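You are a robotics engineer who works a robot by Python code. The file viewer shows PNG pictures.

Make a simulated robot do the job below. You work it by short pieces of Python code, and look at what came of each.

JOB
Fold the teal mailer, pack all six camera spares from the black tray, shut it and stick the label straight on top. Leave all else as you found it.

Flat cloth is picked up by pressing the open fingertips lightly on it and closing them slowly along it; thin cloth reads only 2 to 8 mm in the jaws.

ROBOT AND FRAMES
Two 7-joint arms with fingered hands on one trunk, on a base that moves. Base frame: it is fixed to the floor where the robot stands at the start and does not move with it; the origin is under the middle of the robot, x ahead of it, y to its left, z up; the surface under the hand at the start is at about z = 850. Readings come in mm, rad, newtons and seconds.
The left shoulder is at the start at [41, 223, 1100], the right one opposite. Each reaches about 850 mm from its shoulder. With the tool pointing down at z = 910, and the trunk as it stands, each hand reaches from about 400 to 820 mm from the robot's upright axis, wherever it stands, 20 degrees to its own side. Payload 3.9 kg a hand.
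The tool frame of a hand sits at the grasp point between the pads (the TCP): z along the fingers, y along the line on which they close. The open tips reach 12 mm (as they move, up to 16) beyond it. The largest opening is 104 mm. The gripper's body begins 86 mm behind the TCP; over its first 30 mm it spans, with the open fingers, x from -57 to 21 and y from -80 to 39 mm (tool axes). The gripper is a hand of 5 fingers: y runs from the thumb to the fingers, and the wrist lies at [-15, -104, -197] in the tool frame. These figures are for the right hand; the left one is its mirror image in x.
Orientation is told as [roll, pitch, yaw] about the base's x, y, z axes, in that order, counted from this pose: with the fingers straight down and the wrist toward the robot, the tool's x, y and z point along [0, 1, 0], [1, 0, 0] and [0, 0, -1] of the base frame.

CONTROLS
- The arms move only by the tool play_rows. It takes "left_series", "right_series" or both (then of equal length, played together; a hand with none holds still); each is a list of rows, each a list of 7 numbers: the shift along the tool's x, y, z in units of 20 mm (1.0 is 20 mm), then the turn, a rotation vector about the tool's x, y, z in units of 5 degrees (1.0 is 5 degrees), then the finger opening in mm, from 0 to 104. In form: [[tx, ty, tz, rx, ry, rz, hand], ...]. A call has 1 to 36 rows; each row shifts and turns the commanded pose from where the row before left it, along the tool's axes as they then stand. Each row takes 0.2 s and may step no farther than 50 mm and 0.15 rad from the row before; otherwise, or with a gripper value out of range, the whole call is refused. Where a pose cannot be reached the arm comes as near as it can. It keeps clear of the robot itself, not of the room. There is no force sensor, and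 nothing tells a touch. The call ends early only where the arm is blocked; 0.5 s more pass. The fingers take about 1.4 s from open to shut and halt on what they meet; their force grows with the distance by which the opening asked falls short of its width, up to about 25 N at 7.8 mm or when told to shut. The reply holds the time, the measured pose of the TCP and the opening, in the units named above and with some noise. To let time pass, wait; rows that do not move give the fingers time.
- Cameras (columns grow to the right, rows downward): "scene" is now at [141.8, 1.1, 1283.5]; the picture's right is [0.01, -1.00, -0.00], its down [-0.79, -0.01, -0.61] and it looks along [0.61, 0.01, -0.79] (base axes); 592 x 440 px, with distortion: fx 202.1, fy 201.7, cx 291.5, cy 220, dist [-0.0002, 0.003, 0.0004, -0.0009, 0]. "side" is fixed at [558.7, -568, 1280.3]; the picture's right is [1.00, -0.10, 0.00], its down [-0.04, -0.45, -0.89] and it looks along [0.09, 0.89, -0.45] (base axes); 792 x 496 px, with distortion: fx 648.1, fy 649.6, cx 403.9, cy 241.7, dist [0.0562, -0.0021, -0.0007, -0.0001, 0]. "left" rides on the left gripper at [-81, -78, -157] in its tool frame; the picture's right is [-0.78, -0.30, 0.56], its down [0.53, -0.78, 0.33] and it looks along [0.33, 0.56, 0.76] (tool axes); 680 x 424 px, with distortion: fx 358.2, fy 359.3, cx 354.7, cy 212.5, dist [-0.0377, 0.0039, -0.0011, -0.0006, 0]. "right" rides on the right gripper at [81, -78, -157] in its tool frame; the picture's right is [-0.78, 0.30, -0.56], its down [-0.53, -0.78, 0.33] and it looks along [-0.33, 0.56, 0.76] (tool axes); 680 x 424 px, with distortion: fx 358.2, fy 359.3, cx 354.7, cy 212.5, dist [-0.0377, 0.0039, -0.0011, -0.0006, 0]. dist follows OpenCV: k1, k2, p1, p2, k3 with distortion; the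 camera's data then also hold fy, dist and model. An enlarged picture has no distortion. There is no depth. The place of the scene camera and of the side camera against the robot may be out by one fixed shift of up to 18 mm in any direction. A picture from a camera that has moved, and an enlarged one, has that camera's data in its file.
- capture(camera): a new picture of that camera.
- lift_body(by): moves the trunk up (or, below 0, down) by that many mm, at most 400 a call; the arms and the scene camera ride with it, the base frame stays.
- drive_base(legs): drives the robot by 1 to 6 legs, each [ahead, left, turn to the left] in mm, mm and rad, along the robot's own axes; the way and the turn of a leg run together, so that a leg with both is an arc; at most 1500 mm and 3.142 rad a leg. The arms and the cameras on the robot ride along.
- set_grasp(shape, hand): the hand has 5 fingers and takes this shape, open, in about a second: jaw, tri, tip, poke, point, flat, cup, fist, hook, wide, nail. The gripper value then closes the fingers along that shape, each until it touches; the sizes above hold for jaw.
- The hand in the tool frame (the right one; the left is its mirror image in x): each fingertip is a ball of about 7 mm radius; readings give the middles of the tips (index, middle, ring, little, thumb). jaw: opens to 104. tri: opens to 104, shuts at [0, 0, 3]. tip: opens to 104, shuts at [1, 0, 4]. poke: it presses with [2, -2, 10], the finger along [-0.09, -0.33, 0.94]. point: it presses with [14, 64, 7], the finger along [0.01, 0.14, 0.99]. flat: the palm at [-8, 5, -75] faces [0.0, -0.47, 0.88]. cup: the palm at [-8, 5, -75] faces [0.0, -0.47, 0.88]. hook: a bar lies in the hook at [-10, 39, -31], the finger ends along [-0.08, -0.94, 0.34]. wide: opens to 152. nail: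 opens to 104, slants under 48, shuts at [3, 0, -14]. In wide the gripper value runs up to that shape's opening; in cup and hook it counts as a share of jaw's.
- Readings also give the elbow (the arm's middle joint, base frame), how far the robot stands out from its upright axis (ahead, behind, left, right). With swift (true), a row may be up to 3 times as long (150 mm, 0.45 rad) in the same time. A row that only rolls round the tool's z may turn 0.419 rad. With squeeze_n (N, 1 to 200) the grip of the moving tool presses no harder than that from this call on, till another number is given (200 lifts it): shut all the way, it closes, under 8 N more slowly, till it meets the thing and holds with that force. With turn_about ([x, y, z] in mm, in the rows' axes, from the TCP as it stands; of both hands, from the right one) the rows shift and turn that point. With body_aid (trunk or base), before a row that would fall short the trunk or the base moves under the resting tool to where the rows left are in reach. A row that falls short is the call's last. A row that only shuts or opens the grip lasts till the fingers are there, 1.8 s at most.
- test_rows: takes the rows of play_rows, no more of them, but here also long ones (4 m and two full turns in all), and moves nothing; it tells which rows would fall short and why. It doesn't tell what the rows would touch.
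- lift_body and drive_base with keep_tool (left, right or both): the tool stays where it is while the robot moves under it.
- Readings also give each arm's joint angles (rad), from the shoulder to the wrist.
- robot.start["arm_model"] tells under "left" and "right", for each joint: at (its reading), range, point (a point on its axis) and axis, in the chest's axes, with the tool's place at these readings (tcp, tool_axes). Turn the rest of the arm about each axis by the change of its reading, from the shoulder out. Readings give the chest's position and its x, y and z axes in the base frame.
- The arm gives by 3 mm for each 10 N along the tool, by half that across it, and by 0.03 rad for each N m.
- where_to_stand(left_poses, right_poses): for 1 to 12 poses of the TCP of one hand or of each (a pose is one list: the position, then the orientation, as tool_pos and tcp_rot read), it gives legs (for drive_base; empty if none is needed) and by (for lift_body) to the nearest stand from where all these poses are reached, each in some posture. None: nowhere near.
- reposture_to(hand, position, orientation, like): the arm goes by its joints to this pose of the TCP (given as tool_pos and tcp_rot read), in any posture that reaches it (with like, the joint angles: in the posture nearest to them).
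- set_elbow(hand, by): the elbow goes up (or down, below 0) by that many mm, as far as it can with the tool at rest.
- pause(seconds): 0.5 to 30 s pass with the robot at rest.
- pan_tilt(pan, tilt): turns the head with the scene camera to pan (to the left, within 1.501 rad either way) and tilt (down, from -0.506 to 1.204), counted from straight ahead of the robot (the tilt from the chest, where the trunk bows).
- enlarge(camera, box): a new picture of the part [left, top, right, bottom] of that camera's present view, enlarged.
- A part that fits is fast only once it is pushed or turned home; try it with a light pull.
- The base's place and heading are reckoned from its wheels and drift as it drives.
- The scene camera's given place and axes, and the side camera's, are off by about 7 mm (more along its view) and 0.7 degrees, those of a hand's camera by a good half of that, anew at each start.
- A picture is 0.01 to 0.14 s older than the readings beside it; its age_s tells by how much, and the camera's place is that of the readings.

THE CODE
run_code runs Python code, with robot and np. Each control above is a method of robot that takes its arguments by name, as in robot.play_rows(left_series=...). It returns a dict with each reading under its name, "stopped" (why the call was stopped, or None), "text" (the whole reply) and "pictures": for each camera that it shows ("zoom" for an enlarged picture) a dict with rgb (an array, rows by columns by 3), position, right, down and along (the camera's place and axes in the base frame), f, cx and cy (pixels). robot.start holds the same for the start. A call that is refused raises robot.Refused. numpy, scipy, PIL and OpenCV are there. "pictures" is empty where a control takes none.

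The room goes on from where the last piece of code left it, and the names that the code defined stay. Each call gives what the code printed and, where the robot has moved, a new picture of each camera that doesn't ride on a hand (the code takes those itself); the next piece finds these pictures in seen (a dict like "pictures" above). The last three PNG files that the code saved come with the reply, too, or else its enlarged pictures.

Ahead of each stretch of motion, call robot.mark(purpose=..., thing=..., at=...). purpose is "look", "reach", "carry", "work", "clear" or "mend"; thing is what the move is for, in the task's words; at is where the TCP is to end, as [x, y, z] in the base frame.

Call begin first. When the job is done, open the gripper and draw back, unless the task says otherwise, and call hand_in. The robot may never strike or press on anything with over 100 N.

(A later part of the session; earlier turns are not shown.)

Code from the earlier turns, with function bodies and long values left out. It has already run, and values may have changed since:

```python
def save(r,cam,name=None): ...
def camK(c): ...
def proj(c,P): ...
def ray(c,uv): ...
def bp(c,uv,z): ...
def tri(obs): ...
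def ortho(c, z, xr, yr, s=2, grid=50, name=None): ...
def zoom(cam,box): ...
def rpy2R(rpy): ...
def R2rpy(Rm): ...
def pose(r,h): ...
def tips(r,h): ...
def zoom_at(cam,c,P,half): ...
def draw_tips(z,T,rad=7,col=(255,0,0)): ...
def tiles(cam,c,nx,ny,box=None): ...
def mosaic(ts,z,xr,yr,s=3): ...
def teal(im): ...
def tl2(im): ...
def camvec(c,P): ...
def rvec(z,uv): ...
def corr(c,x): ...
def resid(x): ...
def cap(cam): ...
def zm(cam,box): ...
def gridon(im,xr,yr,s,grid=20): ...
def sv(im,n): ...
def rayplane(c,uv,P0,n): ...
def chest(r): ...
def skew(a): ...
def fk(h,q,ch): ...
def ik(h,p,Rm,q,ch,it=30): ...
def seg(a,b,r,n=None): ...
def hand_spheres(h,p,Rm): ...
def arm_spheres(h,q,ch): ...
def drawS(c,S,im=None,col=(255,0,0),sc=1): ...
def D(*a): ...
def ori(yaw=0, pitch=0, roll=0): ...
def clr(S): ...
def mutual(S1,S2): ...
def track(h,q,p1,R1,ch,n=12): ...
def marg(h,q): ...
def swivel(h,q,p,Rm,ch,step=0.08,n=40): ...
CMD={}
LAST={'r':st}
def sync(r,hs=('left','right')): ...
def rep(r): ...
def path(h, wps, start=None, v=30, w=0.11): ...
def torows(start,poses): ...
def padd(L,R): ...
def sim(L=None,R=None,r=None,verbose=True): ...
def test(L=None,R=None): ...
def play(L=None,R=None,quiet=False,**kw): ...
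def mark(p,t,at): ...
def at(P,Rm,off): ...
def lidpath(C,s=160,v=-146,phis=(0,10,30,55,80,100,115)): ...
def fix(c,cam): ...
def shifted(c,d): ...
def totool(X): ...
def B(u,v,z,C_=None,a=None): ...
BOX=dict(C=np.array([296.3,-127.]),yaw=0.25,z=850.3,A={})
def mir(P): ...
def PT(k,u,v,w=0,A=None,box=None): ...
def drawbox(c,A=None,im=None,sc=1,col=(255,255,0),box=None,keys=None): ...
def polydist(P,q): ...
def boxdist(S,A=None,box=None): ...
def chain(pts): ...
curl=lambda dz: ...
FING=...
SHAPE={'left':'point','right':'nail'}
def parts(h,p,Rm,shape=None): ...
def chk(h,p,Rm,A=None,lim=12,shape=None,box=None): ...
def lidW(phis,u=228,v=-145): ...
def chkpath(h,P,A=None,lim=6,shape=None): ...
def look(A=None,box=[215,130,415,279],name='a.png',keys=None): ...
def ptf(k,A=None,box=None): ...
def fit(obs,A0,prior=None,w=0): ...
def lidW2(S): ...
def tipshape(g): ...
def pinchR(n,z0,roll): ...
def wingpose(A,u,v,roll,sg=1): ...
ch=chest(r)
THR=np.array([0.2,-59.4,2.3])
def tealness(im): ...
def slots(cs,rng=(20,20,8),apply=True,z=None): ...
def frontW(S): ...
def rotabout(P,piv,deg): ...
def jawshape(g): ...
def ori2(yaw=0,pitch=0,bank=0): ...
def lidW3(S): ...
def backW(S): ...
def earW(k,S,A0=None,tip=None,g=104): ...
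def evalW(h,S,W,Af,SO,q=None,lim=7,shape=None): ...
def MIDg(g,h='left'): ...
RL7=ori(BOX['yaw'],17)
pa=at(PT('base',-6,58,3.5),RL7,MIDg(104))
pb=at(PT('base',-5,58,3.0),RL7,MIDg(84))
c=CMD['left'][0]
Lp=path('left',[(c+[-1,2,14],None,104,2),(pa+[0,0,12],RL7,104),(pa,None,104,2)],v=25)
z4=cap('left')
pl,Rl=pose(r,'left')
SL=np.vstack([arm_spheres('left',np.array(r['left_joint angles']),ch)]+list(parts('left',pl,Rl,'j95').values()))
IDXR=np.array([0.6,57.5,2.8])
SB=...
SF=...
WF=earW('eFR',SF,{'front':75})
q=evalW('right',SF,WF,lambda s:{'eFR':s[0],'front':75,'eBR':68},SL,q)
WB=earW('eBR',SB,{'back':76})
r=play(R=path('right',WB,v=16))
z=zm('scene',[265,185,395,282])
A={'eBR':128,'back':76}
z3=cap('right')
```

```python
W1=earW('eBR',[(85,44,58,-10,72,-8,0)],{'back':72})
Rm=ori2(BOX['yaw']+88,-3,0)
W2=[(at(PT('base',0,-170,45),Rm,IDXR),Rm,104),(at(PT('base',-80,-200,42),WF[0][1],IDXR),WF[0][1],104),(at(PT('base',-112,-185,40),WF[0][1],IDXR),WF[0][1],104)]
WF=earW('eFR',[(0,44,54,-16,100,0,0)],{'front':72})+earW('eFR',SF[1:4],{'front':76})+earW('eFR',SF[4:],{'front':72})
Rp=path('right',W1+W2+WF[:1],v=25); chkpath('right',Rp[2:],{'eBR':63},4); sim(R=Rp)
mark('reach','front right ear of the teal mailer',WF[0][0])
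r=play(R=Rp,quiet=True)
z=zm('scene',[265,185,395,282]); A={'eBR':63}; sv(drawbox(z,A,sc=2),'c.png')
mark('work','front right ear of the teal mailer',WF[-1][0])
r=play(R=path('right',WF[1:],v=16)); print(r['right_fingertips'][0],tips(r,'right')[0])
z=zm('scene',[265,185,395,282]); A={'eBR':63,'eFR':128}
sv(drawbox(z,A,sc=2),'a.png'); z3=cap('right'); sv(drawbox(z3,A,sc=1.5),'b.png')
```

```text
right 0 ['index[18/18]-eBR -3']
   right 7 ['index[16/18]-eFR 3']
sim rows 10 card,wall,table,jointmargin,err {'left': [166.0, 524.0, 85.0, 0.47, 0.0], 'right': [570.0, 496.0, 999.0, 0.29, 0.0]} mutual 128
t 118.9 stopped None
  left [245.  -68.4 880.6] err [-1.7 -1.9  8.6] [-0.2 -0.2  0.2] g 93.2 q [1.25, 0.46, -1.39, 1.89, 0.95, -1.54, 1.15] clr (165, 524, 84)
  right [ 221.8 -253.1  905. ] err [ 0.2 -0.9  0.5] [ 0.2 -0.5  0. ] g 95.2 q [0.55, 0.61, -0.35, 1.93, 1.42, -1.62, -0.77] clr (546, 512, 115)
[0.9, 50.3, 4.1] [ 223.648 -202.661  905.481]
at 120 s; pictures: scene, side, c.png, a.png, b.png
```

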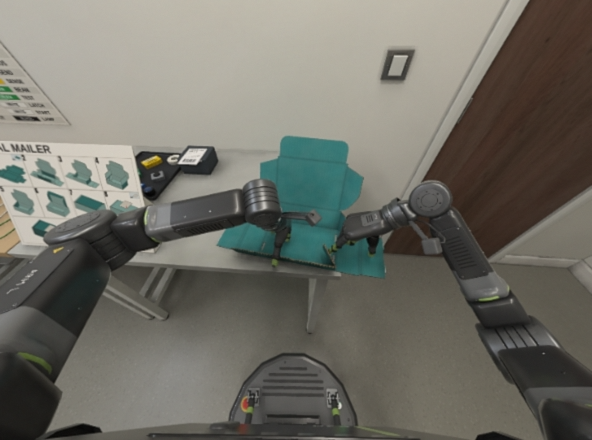

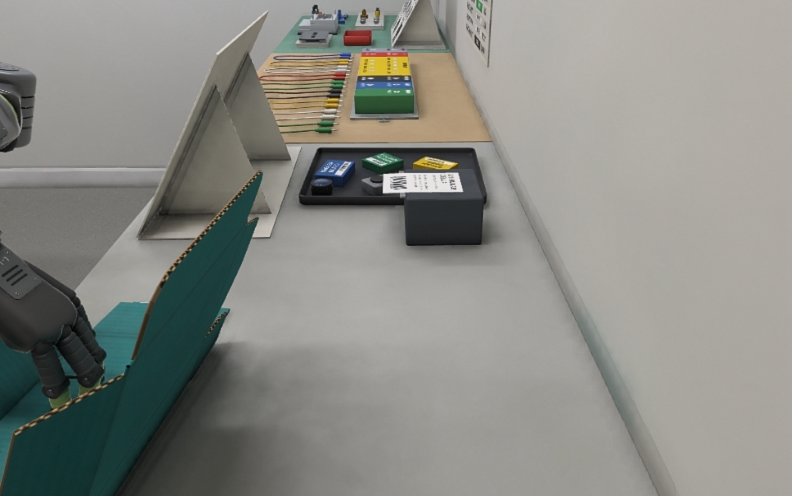

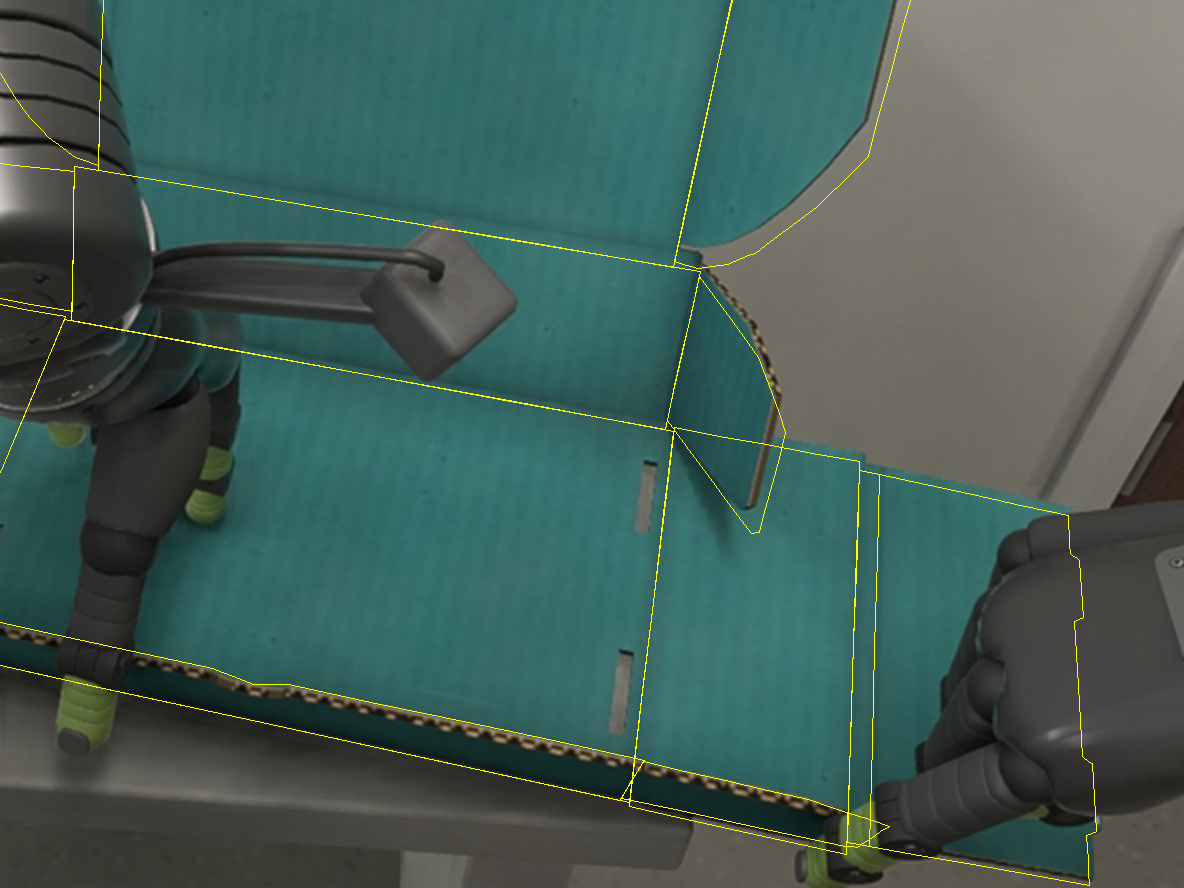

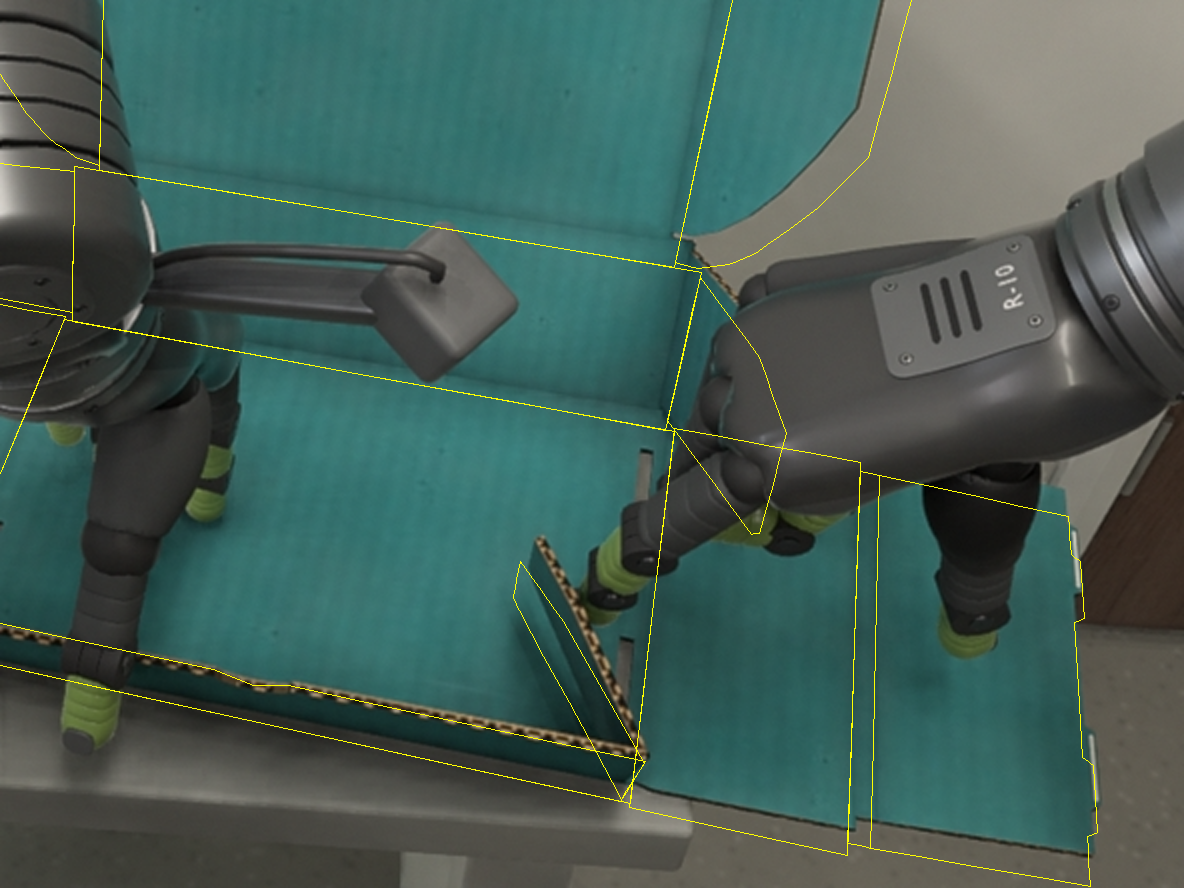

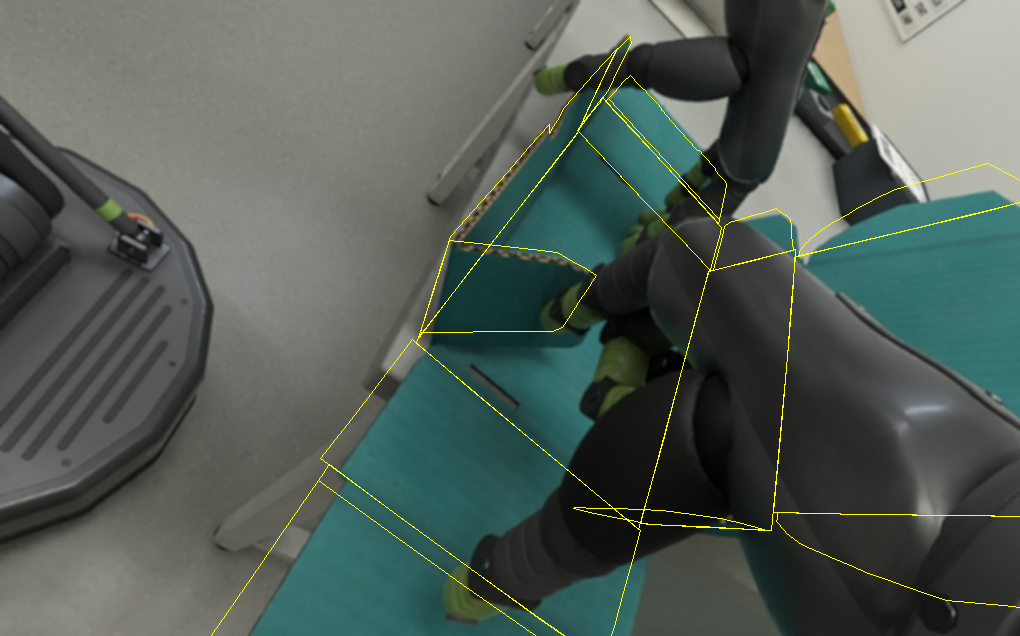

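```python
slots([z,z3]); BOX['A'].update(back=64,eBR=62,eFR=60)
def sideR(pt,s='R',bank=0,dyaw=0): return ori2(BOX['yaw']+(90 if s=='R' else -90)+dyaw,pt,bank)
Rpre=sideR(-68); ppre=PT('base',-8,-275,0)
W1=earW('eFR',[(85,44,58,-10,98,-6,0)],{'front':72})
Rp=path('right',W1+[(at(PT('base',-25,-190,55),sideR(-8),IDXR),sideR(-8),104),(PT('base',-10,-305,40),sideR(-38),104),(ppre+PT('base',0,-15,0)-PT('base',0,0,0),Rpre,104)],v=25)
chkpath('right',Rp[1:],None,5); sim(R=Rp); test(R=Rp)
mark('reach','right inner wall of the teal mailer',PT('base',-8,-226,0))
r=play(R=Rp)
r=robot.set_grasp(shape='jaw',hand='right'); SHAPE['right']='j104'; LAST['r']=r; print(r['right_fingertips'])
z=zm('scene',[265,185,425,304]); z3=cap('right'); z4=cap('left'); slots([z,z3,z4])
sv(drawbox(z,None,sc=2),'a.png'); sv(drawbox(z3,None,sc=1.5),'b.png')
```

```text
base pose [ 290.6 -122.7  -11.6] score 16.5
   right 0 ['index[16/18]-eFR 1']
   right 1 ['index[18/18]-eFR 4']
sim rows 14 card,wall,table,jointmargin,err {'left': [165.0, 524.0, 84.0, 0.47, 0.0], 'right': [566.0, 502.0, 999.0, 0.14, 0.0]} mutual 111
every row is in reach
right fingertips at the last pose, as now bent (base frame): [[229.0, -382.0, 905.0], [224.0, -452.0, 865.0], [238.0, -464.0, 865.0], [248.0, -472.0, 866.0], [221.0, -426.0, 795.0]]
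t 123.6 stopped None
  left [244.8 -68.5 880.5] err [-1.9 -2.   8.5] [-0.2 -0.2  0.2] g 93.2 q [1.25, 0.46, -1.39, 1.89, 0.95, -1.54, 1.15] clr (166, 524, 84)
  right [ 225.  -406.3  850.1] err [ 0.7 -1.1 -0.7] [ 0.3 -0.2 -0.1] g 96.2 q [0.29, 0.49, 0.26, 0.97, 2.18, -1.88, -1.69] clr (761, 532, 999)
[[5.6, 56.2, 3.4], [-11.0, 53.0, 3.7], [-27.7, 52.9, 0.7], [-42.4, 49.3, -15.3], [0.4, -59.0, 2.0]]
base pose [ 289.1 -123.2  -11.8] score 26.6
at 125 s; pictures: scene, side, a.png, b.png
```

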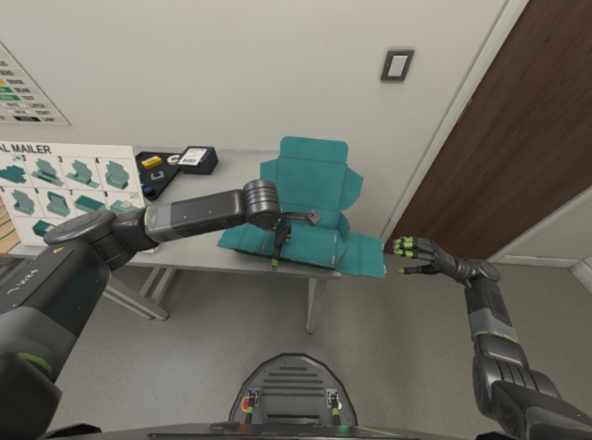

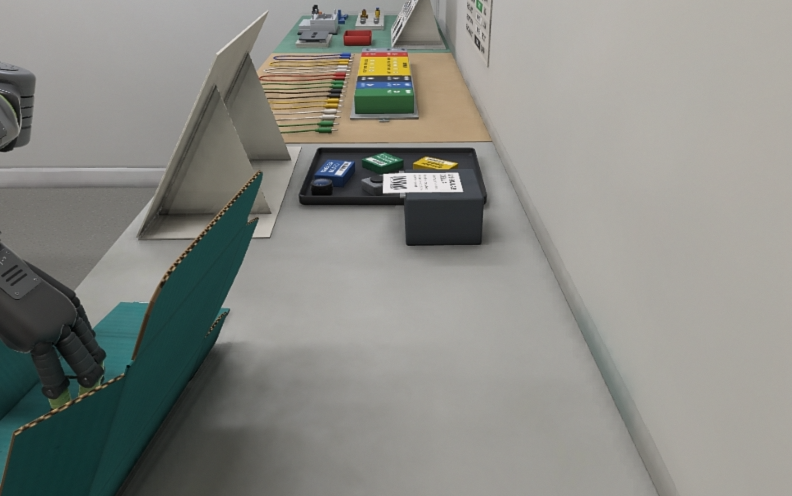

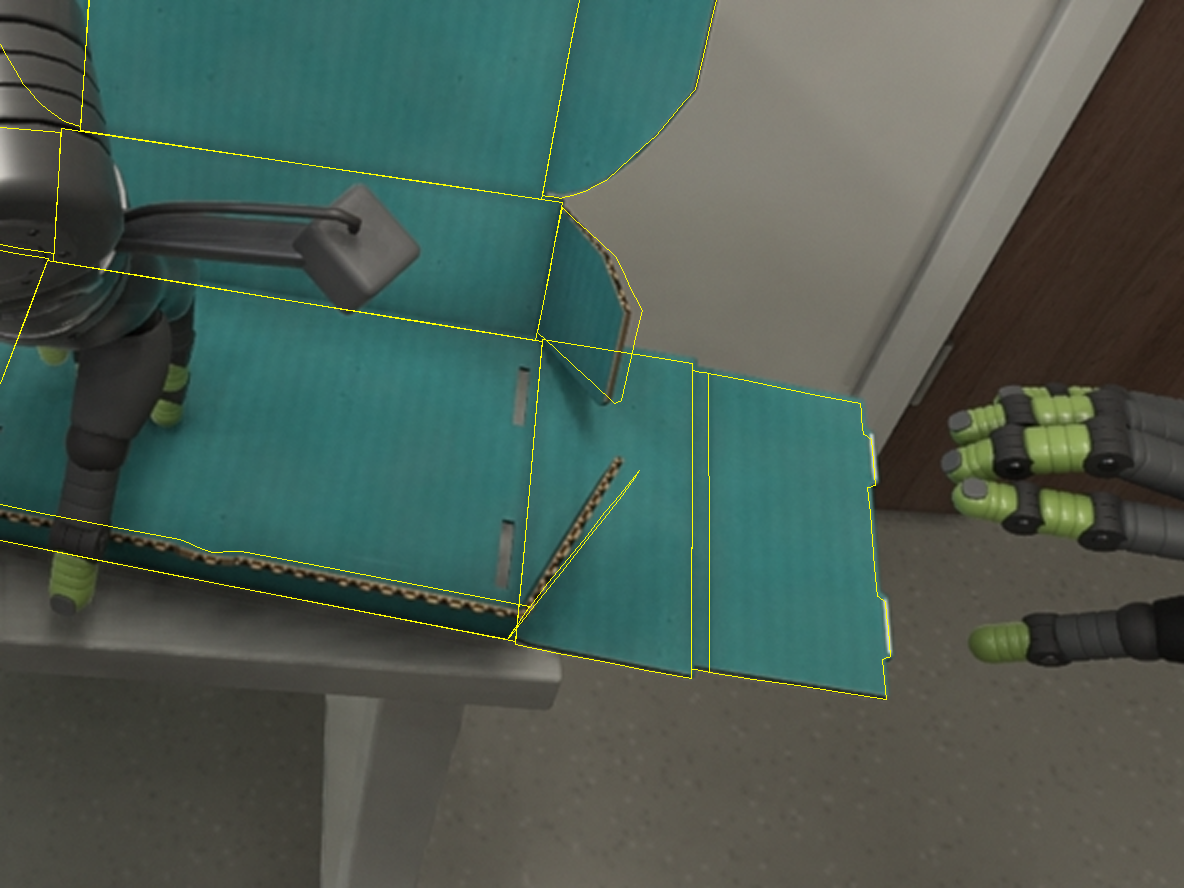

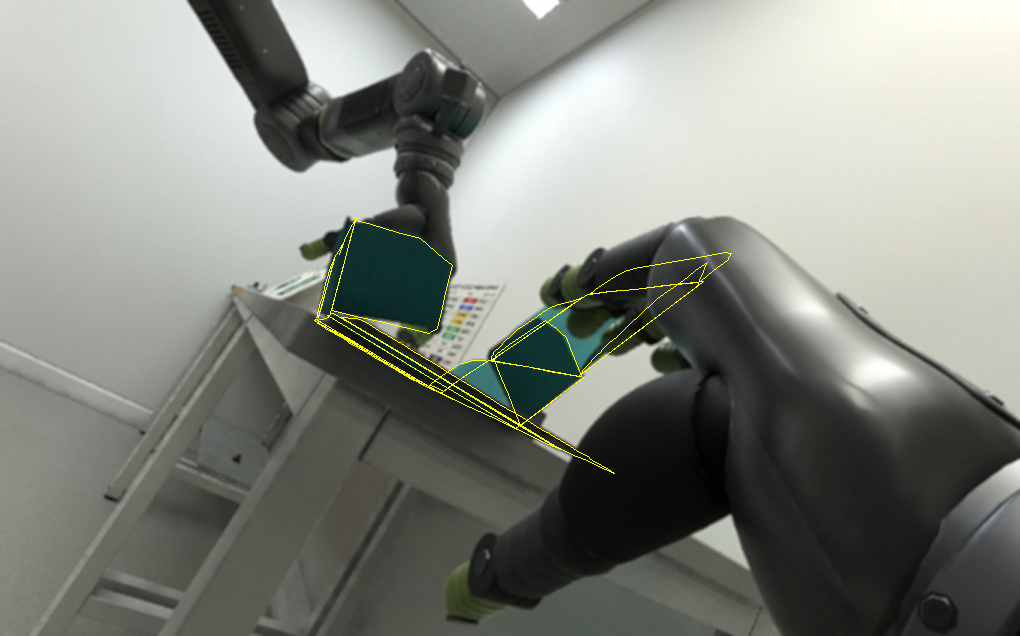

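```python
BOX['A'].update(eBR=67,eFR=67,front=70)
_torows=torows
def torows(start,poses):
    rows=_torows(start,poses); g=round(start[2],1); G=[round(x[6],1) for x in rows]
    for i,row in enumerate(rows):
        j=i
        while j+1<len(G) and abs(G[j+1]-G[i])<3 : j+=1
        tgt=G[-1] if j==len(G)-1 else G[i]
        if abs(tgt-g)>=3 or (j==len(G)-1 and abs(tgt-g)>0.05): g=tgt
        row[6]=float(g)
    return rows
def sideA(o,b,s='R'): return {'o'+s:o,'s'+s:b/2,'i'+s:b/2}
TC=np.array([0,0,3.5])
def pinchW(S,s='R',u=-8,v=227,g=0):
    sg=1 if s=='L' else -1
    return [(at(PT('i'+s,u,sg*v,0,sideA(o,b,s)),sideR(pt,s),TC),sideR(pt,s),g) for o,b,pt in S]
pl,Rl=pose(LAST['r'],'left'); SL=np.vstack([arm_spheres('left',np.array(LAST['r']['left_joint angles']),ch)]+list(parts('left',pl,Rl,'j95').values()))
S=[(0,0,-70),(6,15,-60),(8,40,-40),(8,70,-14),(8,95,8),(8,112,22)]
W=pinchW(S); evalW('right',S,W,lambda s:sideA(s[0],s[1]),SL,shape=lambda g:'j3',lim=5)
RL7=CMD['left'][1]; pb=CMD['left'][0]+RL7@np.array([0,8,0])
Rp=path('right',[(W[0][0]+PT('base',0,-35,0)-PT('base',0,0,0),W[0][1],26,5),(W[0][0],None,26,3)])
r=play(L=path('left',[(pb,None,68,5)]),R=Rp); print(r['left_fingertips'],r['right_fingertips'])
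z=zm('scene',[245,185,425,319]); z3=cap('right')
sv(drawbox(z,None,sc=2),'a.png'); sv(drawbox(z3,None,sc=1.5),'b.png')
```

```text
0 [ 0.25  0.39  0.24  1.11  2.16 -1.77 -1.66] 0 ['index[19/19]-iR -0', 'mid[20/20]-iR -0', 'ring[18/18]-iR 2', 'thumb[22/22]-iR -1'] 247 714
6 [ 0.21  0.44  0.22  1.34  2.08 -1.66 -1.51] 0 ['index[19/19]-iR 0', 'mid[20/20]-iR 0', 'ring[18/18]-iR 2', 'thumb[22/22]-iR -0'] 228 702
8 [ 0.23  0.57  0.12  1.62  1.87 -1.52 -1.25] 0 ['index[19/19]-iR 0', 'mid[20/20]-iR 0', 'ring[18/18]-iR 1', 'little[15/15]-iR 4', 'thumb[22/22]-iR 0'] 193 669
8 [ 0.43  0.68 -0.14  1.84  1.54 -1.53 -0.87] 0 ['index[19/19]-iR 0', 'mid[20/20]-iR 0', 'ring[18/18]-iR 1', 'little[15/15]-iR 3', 'thumb[22/22]-iR 0'] 150 613
8 [ 0.69  0.63 -0.45  1.88  1.27 -1.72 -0.61] 0 ['index[19/19]-iR 0', 'mid[20/20]-iR 0', 'ring[18/18]-iR 1', 'little[15/15]-iR 2', 'thumb[22/22]-iR 0'] 111 562
8 [ 0.84  0.54 -0.64  1.83  1.12 -1.87 -0.5 ] 0 ['index[16/19]-eFR 3', 'index[19/19]-iR 0', 'mid[20/20]-iR 0', 'ring[16/18]-eBR 3', 'ring[18/18]-iR 1', 'little[14/15]-eBR -7', 'little[15/15]-iR 1', 'thumb[22/22]-iR 0'] 88 530
t 127.5 stopped None
  left [253.7 -70.  874. ] err [-0.4 -1.8  4.4] [-0.6 -0.6  0.2] g 50.5 q [1.24, 0.45, -1.4, 1.87, 0.93, -1.51, 1.14] clr (164, 516, 78)
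  right [ 235.8 -347.   852. ] err [1.4 0.  0. ] [-0.1  0.1 -0.2] g 26.8 q [0.25, 0.38, 0.25, 1.12, 2.15, -1.78, -1.65] clr (715, 526, 999)
[[-5.9, 31.3, 3.8], [10.6, 34.5, 2.6], [27.6, 31.3, 0.0], [42.1, 33.7, -11.6], [-0.7, -30.9, 3.5]] [[6.5, 20.1, 4.2], [-10.8, 19.5, 3.5], [-27.2, 21.5, 0.0], [-43.0, 23.2, -11.3], [-0.4, -20.7, 3.0]]
at 128 s; pictures: scene, side, a.png, b.png
```

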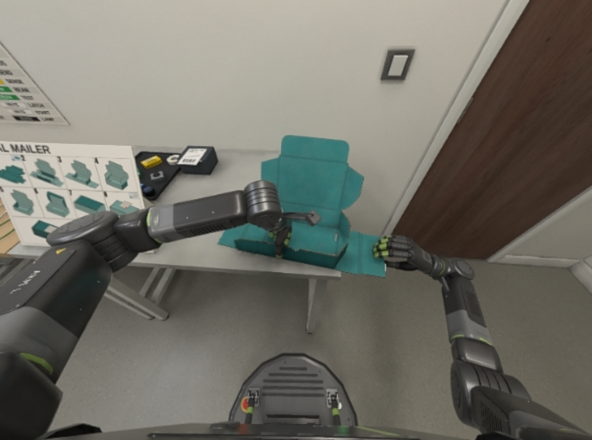

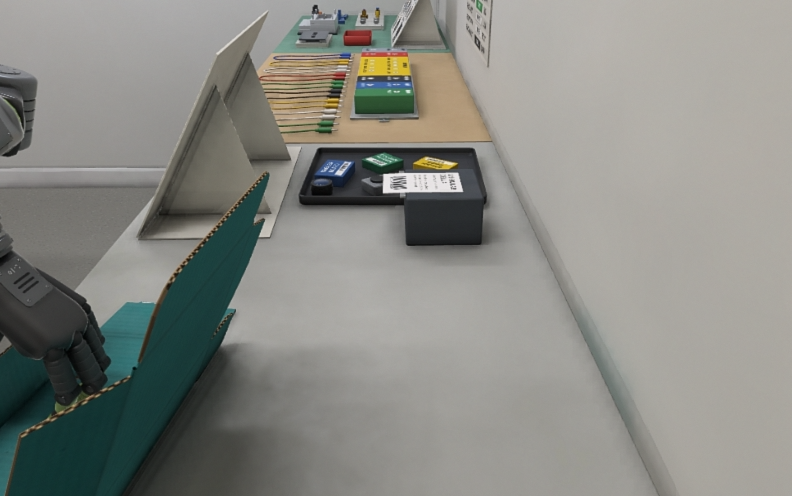

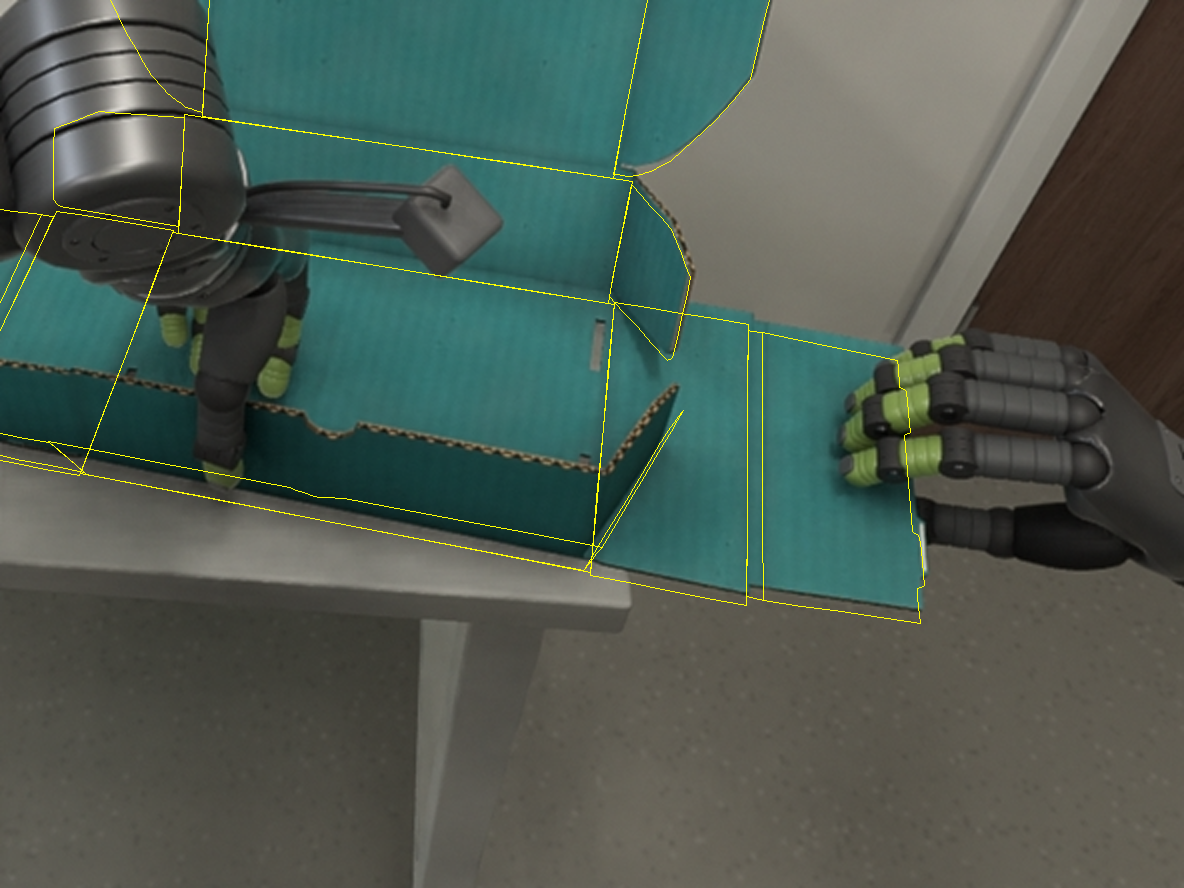

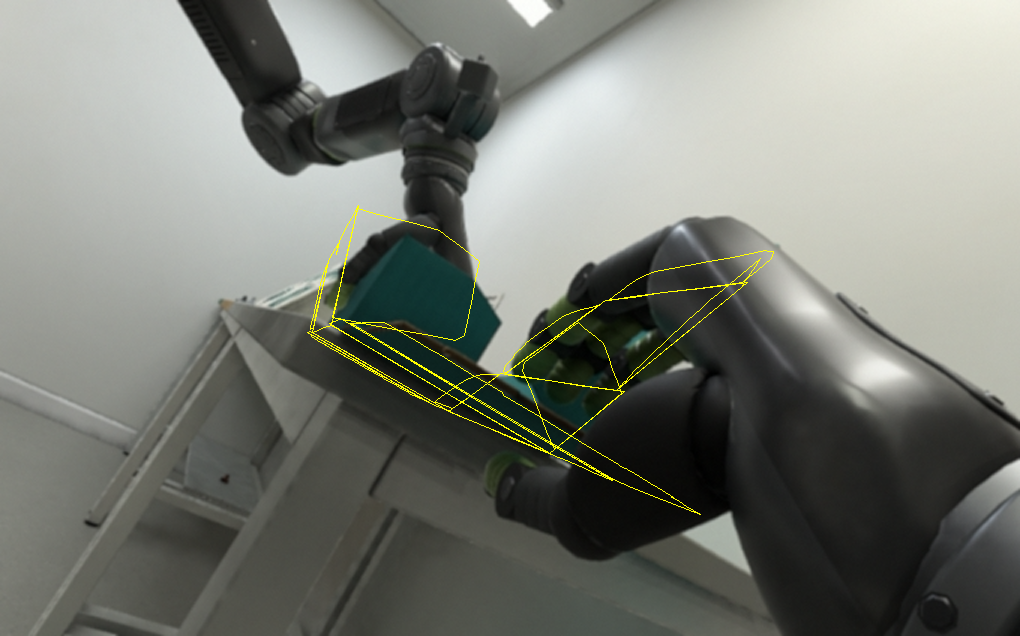

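```python
pb=CMD['left'][0]+RL7@np.array([0,-11,0])+[0,0,-0.8]
mark('mend','hold the front wall upright',pb)
r=play(L=path('left',[(pb,None,78,4)])); print(r['left_fingertips'],tips(r,'left')[:3])
z=zm('scene',[245,185,425,319]); z3=cap('right'); z4=cap('left'); slots([z,z4])
A={'front':86}; sv(drawbox(z,A,sc=2),'a.png'); sv(drawbox(z3,A,sc=1.5),'b.png')
```

```text
t 128.9 stopped None
  left [242.9 -66.9 877.2] err [-1.  -1.1  5.2] [-0.4 -1.  -0.1] g 78.4 q [1.24, 0.47, -1.4, 1.91, 0.93, -1.53, 1.16] clr (165, 527, 82)
  right [ 235.4 -346.6  852.2] err [1.  0.4 0.2] [-0.1  0.  -0.2] g 26.8 q [0.25, 0.38, 0.25, 1.12, 2.15, -1.78, -1.65] clr (714, 526, 999)
[[-6.8, 44.3, 4.5], [10.5, 46.1, 2.6], [29.0, 46.0, 0.7], [41.8, 46.0, -14.0], [0.2, -50.8, 2.4]] [[281.643 -82.927 860.735]
 [287.751 -66.581 862.018]
 [292.351 -48.651 863.819]]
base pose [ 296.6 -125.1  -12.8] score 28.5
at 129 s; pictures: scene, side, a.png, b.png
```

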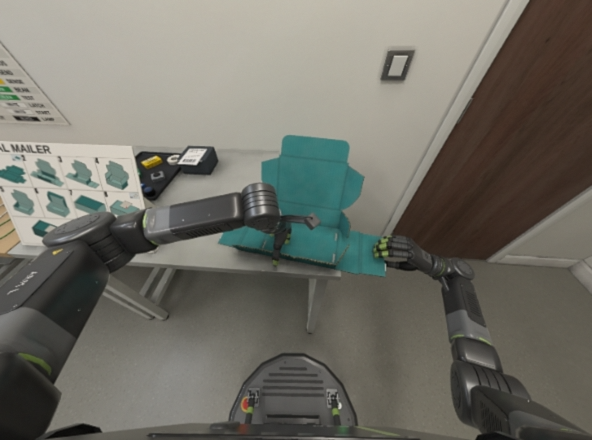

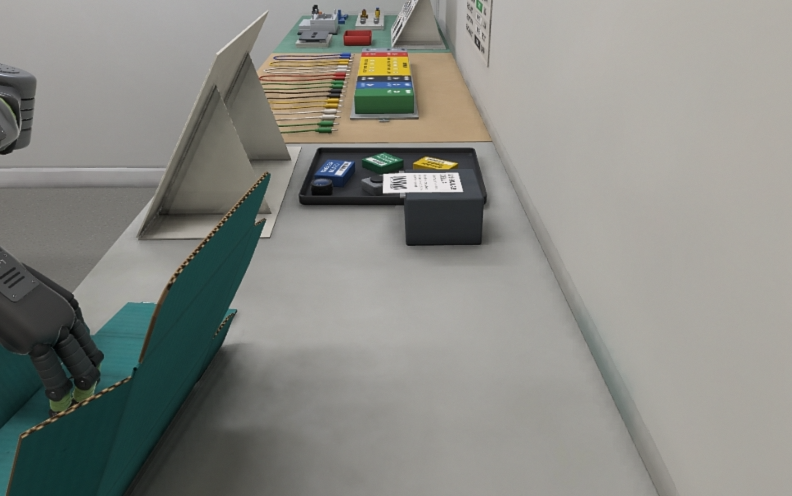

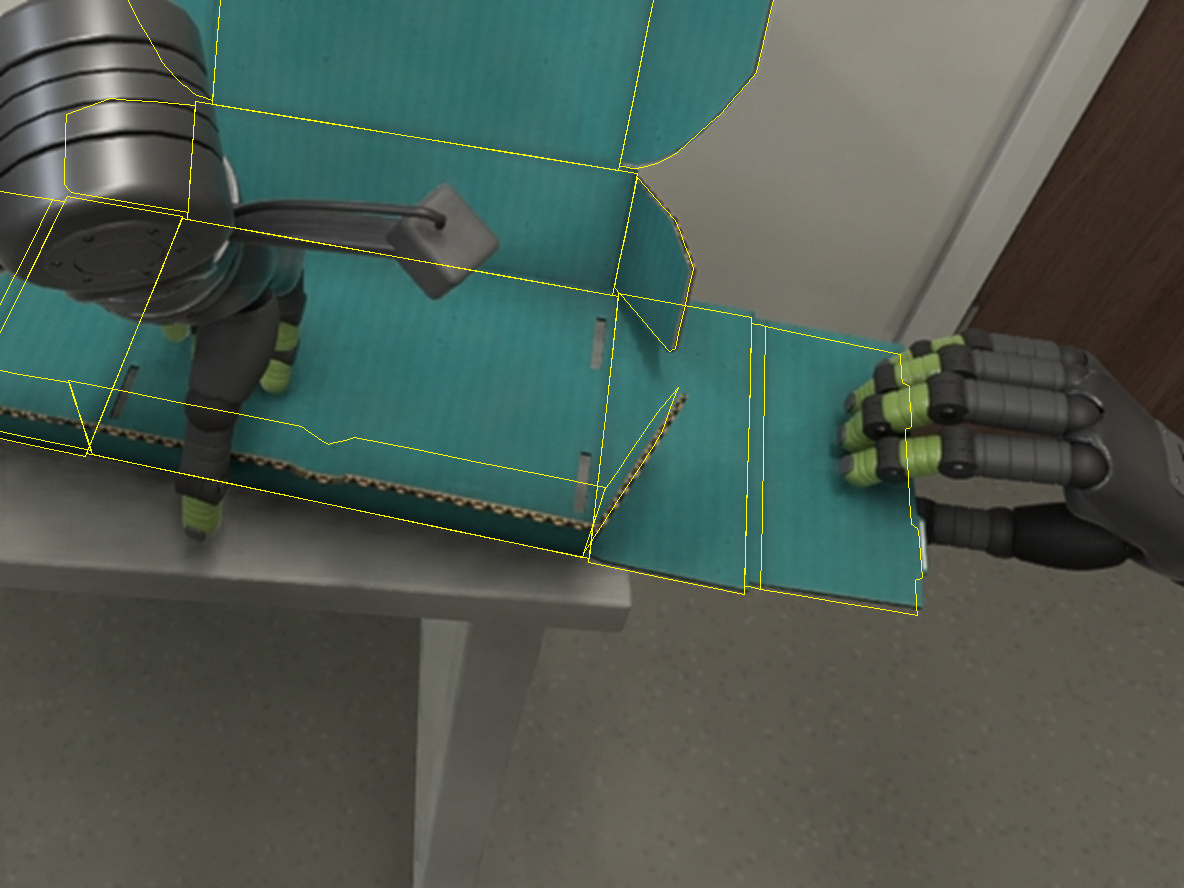

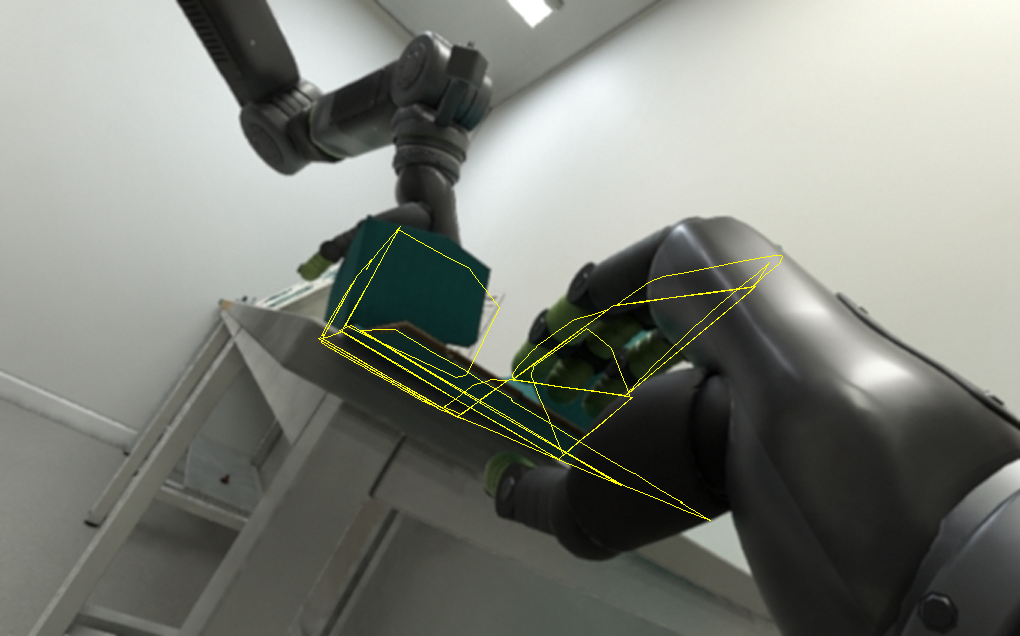

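```python
BOX['A'].update(front=74)
S=[(5,15,-60),(5,42,-38),(4,72,-12),(3,98,10),(3,116,24)]
W=pinchW(S,u=-15)
mark('work','right inner wall of the teal mailer',W[-1][0])
c=CMD['right']
r=play(R=[[c[0],c[1],0]],squeeze_n=14); print(r['right_fingertips'])
Rp=path('right',W,v=12,w=0.12); sim(R=Rp)
r=play(R=Rp); print(r['right_fingertips'])
z=zm('scene',[245,185,425,319]); z3=cap('right'); z4=cap('left'); slots([z,z4],apply=False)
A=sideA(3,116); sv(drawbox(z,A,sc=2),'a.png'); sv(drawbox(z3,A,sc=1.5),'b.png')
```

```text
t 130.7 stopped None
  left [246.3 -67.5 877.6] err [ 2.4 -1.7  5.6] [-0.5 -1.3  0.2] g 68.4 q [1.24, 0.47, -1.4, 1.91, 0.92, -1.53, 1.16] clr (164, 524, 81)
  right [ 236.8 -347.8  850.8] err [ 2.4 -0.8 -1.2] [ 0.2 -0.2  0.1] g 1.5 q [0.25, 0.38, 0.25, 1.11, 2.16, -1.78, -1.66] clr (715, 525, 999)
[[5.8, 5.8, 4.3], [-10.4, 6.5, 3.7], [-28.1, 5.6, 0.1], [-42.8, 2.5, -11.9], [0.6, -8.5, 1.6]]
sim rows 15 card,wall,table,jointmargin,err {'left': [164.0, 524.0, 81.0, 0.48, 0.0], 'right': [529.0, 484.0, 98.0, 0.12, 0.0]} mutual 82
t 134.3 stopped None
  left [246.7 -66.5 876.3] err [ 2.8 -0.7  4.3] [-0.4 -1.2  0.3] g 67.7 q [1.24, 0.47, -1.4, 1.91, 0.92, -1.53, 1.16] clr (163, 524, 80)
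  right [ 248.3 -276.7  900.4] err [ 1.5 -0.2 -0.1] [-0.4 -0.4  0.3] g 0.9 q [0.9, 0.6, -0.76, 1.85, 1.16, -1.81, -0.43] clr (530, 485, 100)
[[5.3, 4.5, 3.2], [-11.1, 5.2, 3.8], [-26.7, 3.9, -0.5], [-42.8, 2.5, -11.9], [0.6, -8.5, 1.6]]
base pose [ 293.4 -122.2  -13.1] score 25.5
at 134 s; pictures: scene, side, a.png, b.png
```

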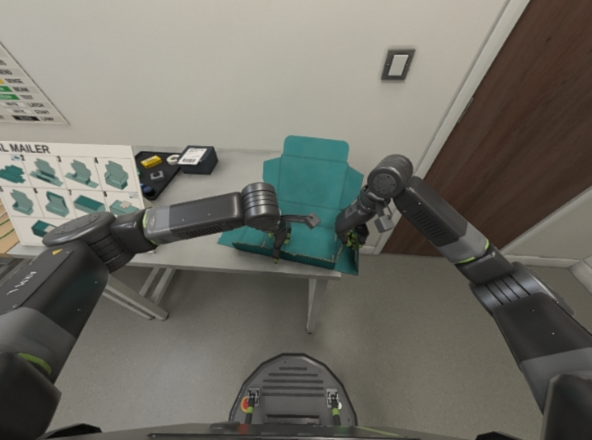

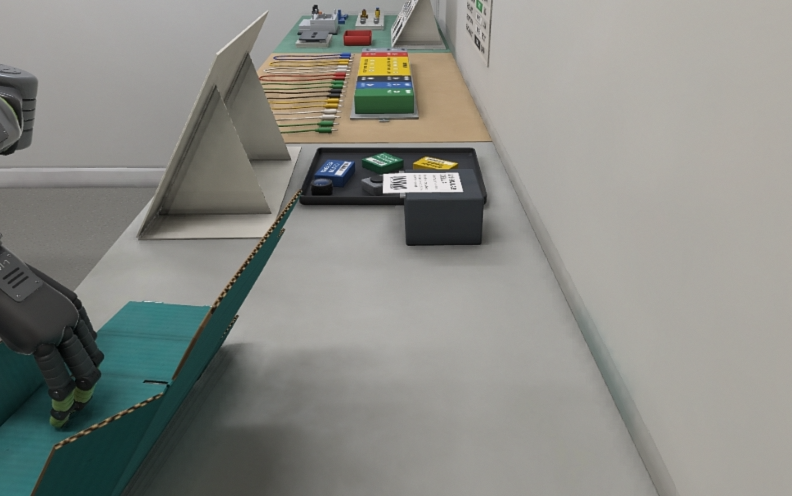

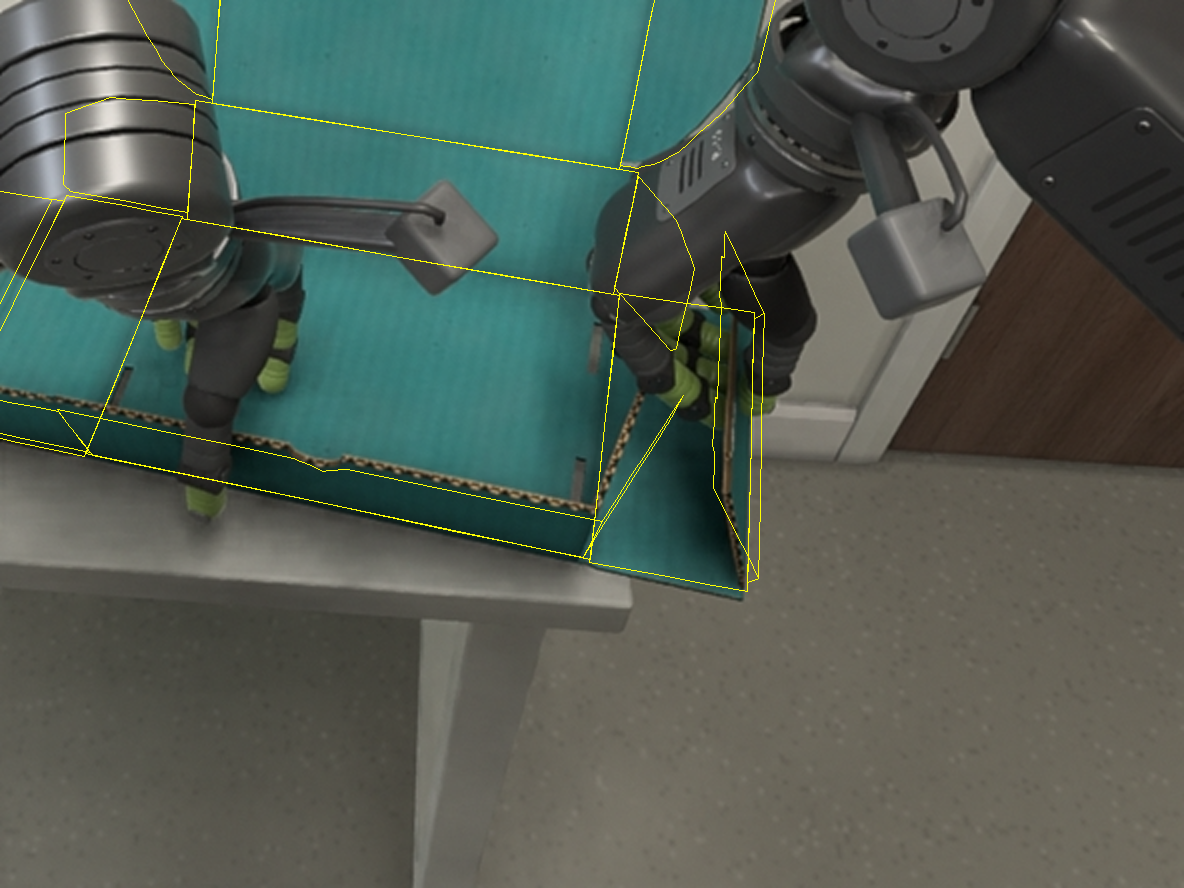

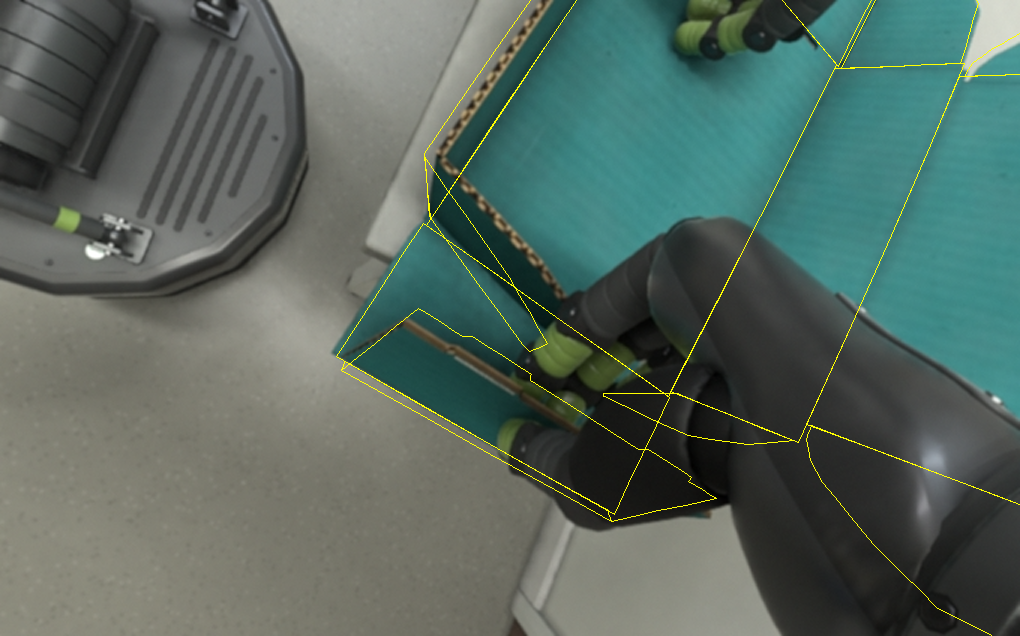

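```python
import inspect
print(THR,IDXR,TC, FING.keys())
cs=cap('scene'); cd=cap('side'); cl=cap('left'); cr=cap('right')
z=zm('scene',[215,130,415,300])
slots([z,cl])
A0={**sideA(0,110),'front':78,'back':58}
sv(drawbox(z,A0,sc=2),'a.png')
sv(np.vstack([cl['rgb'],cr['rgb']]),'b.png')
z2=zoom_at('side',[290,-200,880],200) if False else zm('side',[0,150,300,400])
sv(z2['rgb'],'c.png')
```

```text
[  0.2 -59.4   2.3] [ 0.6 57.5  2.8] [0.  0.  3.5] dict_keys(['nail', 'point', 0, 1, 2, 3, 4, 5, 6, 7, 8, 9, 10, 11, 12, 13, 14, 15, 16, 17, 18, 19, 20, 21, 22, 23, 24, 25, 26, 27, 28, 29, 30, 31, 32, 33, 34, 35, 36, 37, 38, 39, 40, 41, 42, 43, 44, 45, 46, 47, 48, 49, 50, 51, 52, 53, 54, 55, 56, 57, 58, 59, 60, 61, 62, 63, 64, 65, 66, 67, 68, 69, 70, 71, 72, 73, 74, 75, 76, 77, 78, 79, 80, 81, 82, 83, 84, 85, 86, 87, 88, 89, 90, 91, 92, 93, 94, 95, 96, 97, 98, 99, 100, 101, 102, 103, 104, 'j0', 'j1', 'j2', 'j3', 'j4', 'j5', 'j6', 'j7', 'j8', 'j9', 'j10', 'j11', 'j12', 'j13', 'j14', 'j15', 'j16', 'j17', 'j18', 'j19', 'j20', 'j21', 'j22', 'j23', 'j24', 'j25', 'j26', 'j27', 'j28', 'j29', 'j30', 'j31', 'j32', 'j33', 'j34', 'j35', 'j36', 'j37', 'j38', 'j39', 'j40', 'j41', 'j42', 'j43', 'j44', 'j45', 'j46', 'j47', 'j48', 'j49', 'j50', 'j51', 'j52', 'j53', 'j54', 'j55', 'j56', 'j57', 'j58', 'j59', 'j60', 'j61', 'j62', 'j63', 'j64', 'j65', 'j66', 'j67', 'j68', 'j69', 'j70', 'j71', 'j72', 'j73', 'j74', 'j75', 'j76', 'j77', 'j78', 'j79', 'j80', 'j81', 'j82', 'j83', 'j84', 'j85', 'j86', 'j87', 'j88', 'j89', 'j90', 'j91', 'j92', 'j93', 'j94', 'j95', 'j96', 'j97', 'j98', 'j99', 'j100', 'j101', 'j102', 'j103', 'j104', 'j105', 'j106', 'j107', 'j108', 'j109', 'j110', 'j111', 'j112', 'j113', 'j114', 'j115', 'j116', 'j117', 'j118', 'j119', 'j120', 'j121', 'j122', 'j123', 'j124', 'j125', 'j126', 'j127',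 'j128', 'j129', 'j130', 'j131', 'j132', 'j133', 'j134', 'j135', 'j136', 'j137', 'j138', 'j139', 'j140', 'j141', 'j142', 'j143', 'j144', 'j145', 'j146', 'j147', 'j148', 'j149', 'j150', 'j151', 'j152'])
base pose [ 293.4 -122.2  -13.1] score 23.8
at 134 s; pictures: a.png, b.png, c.png
```

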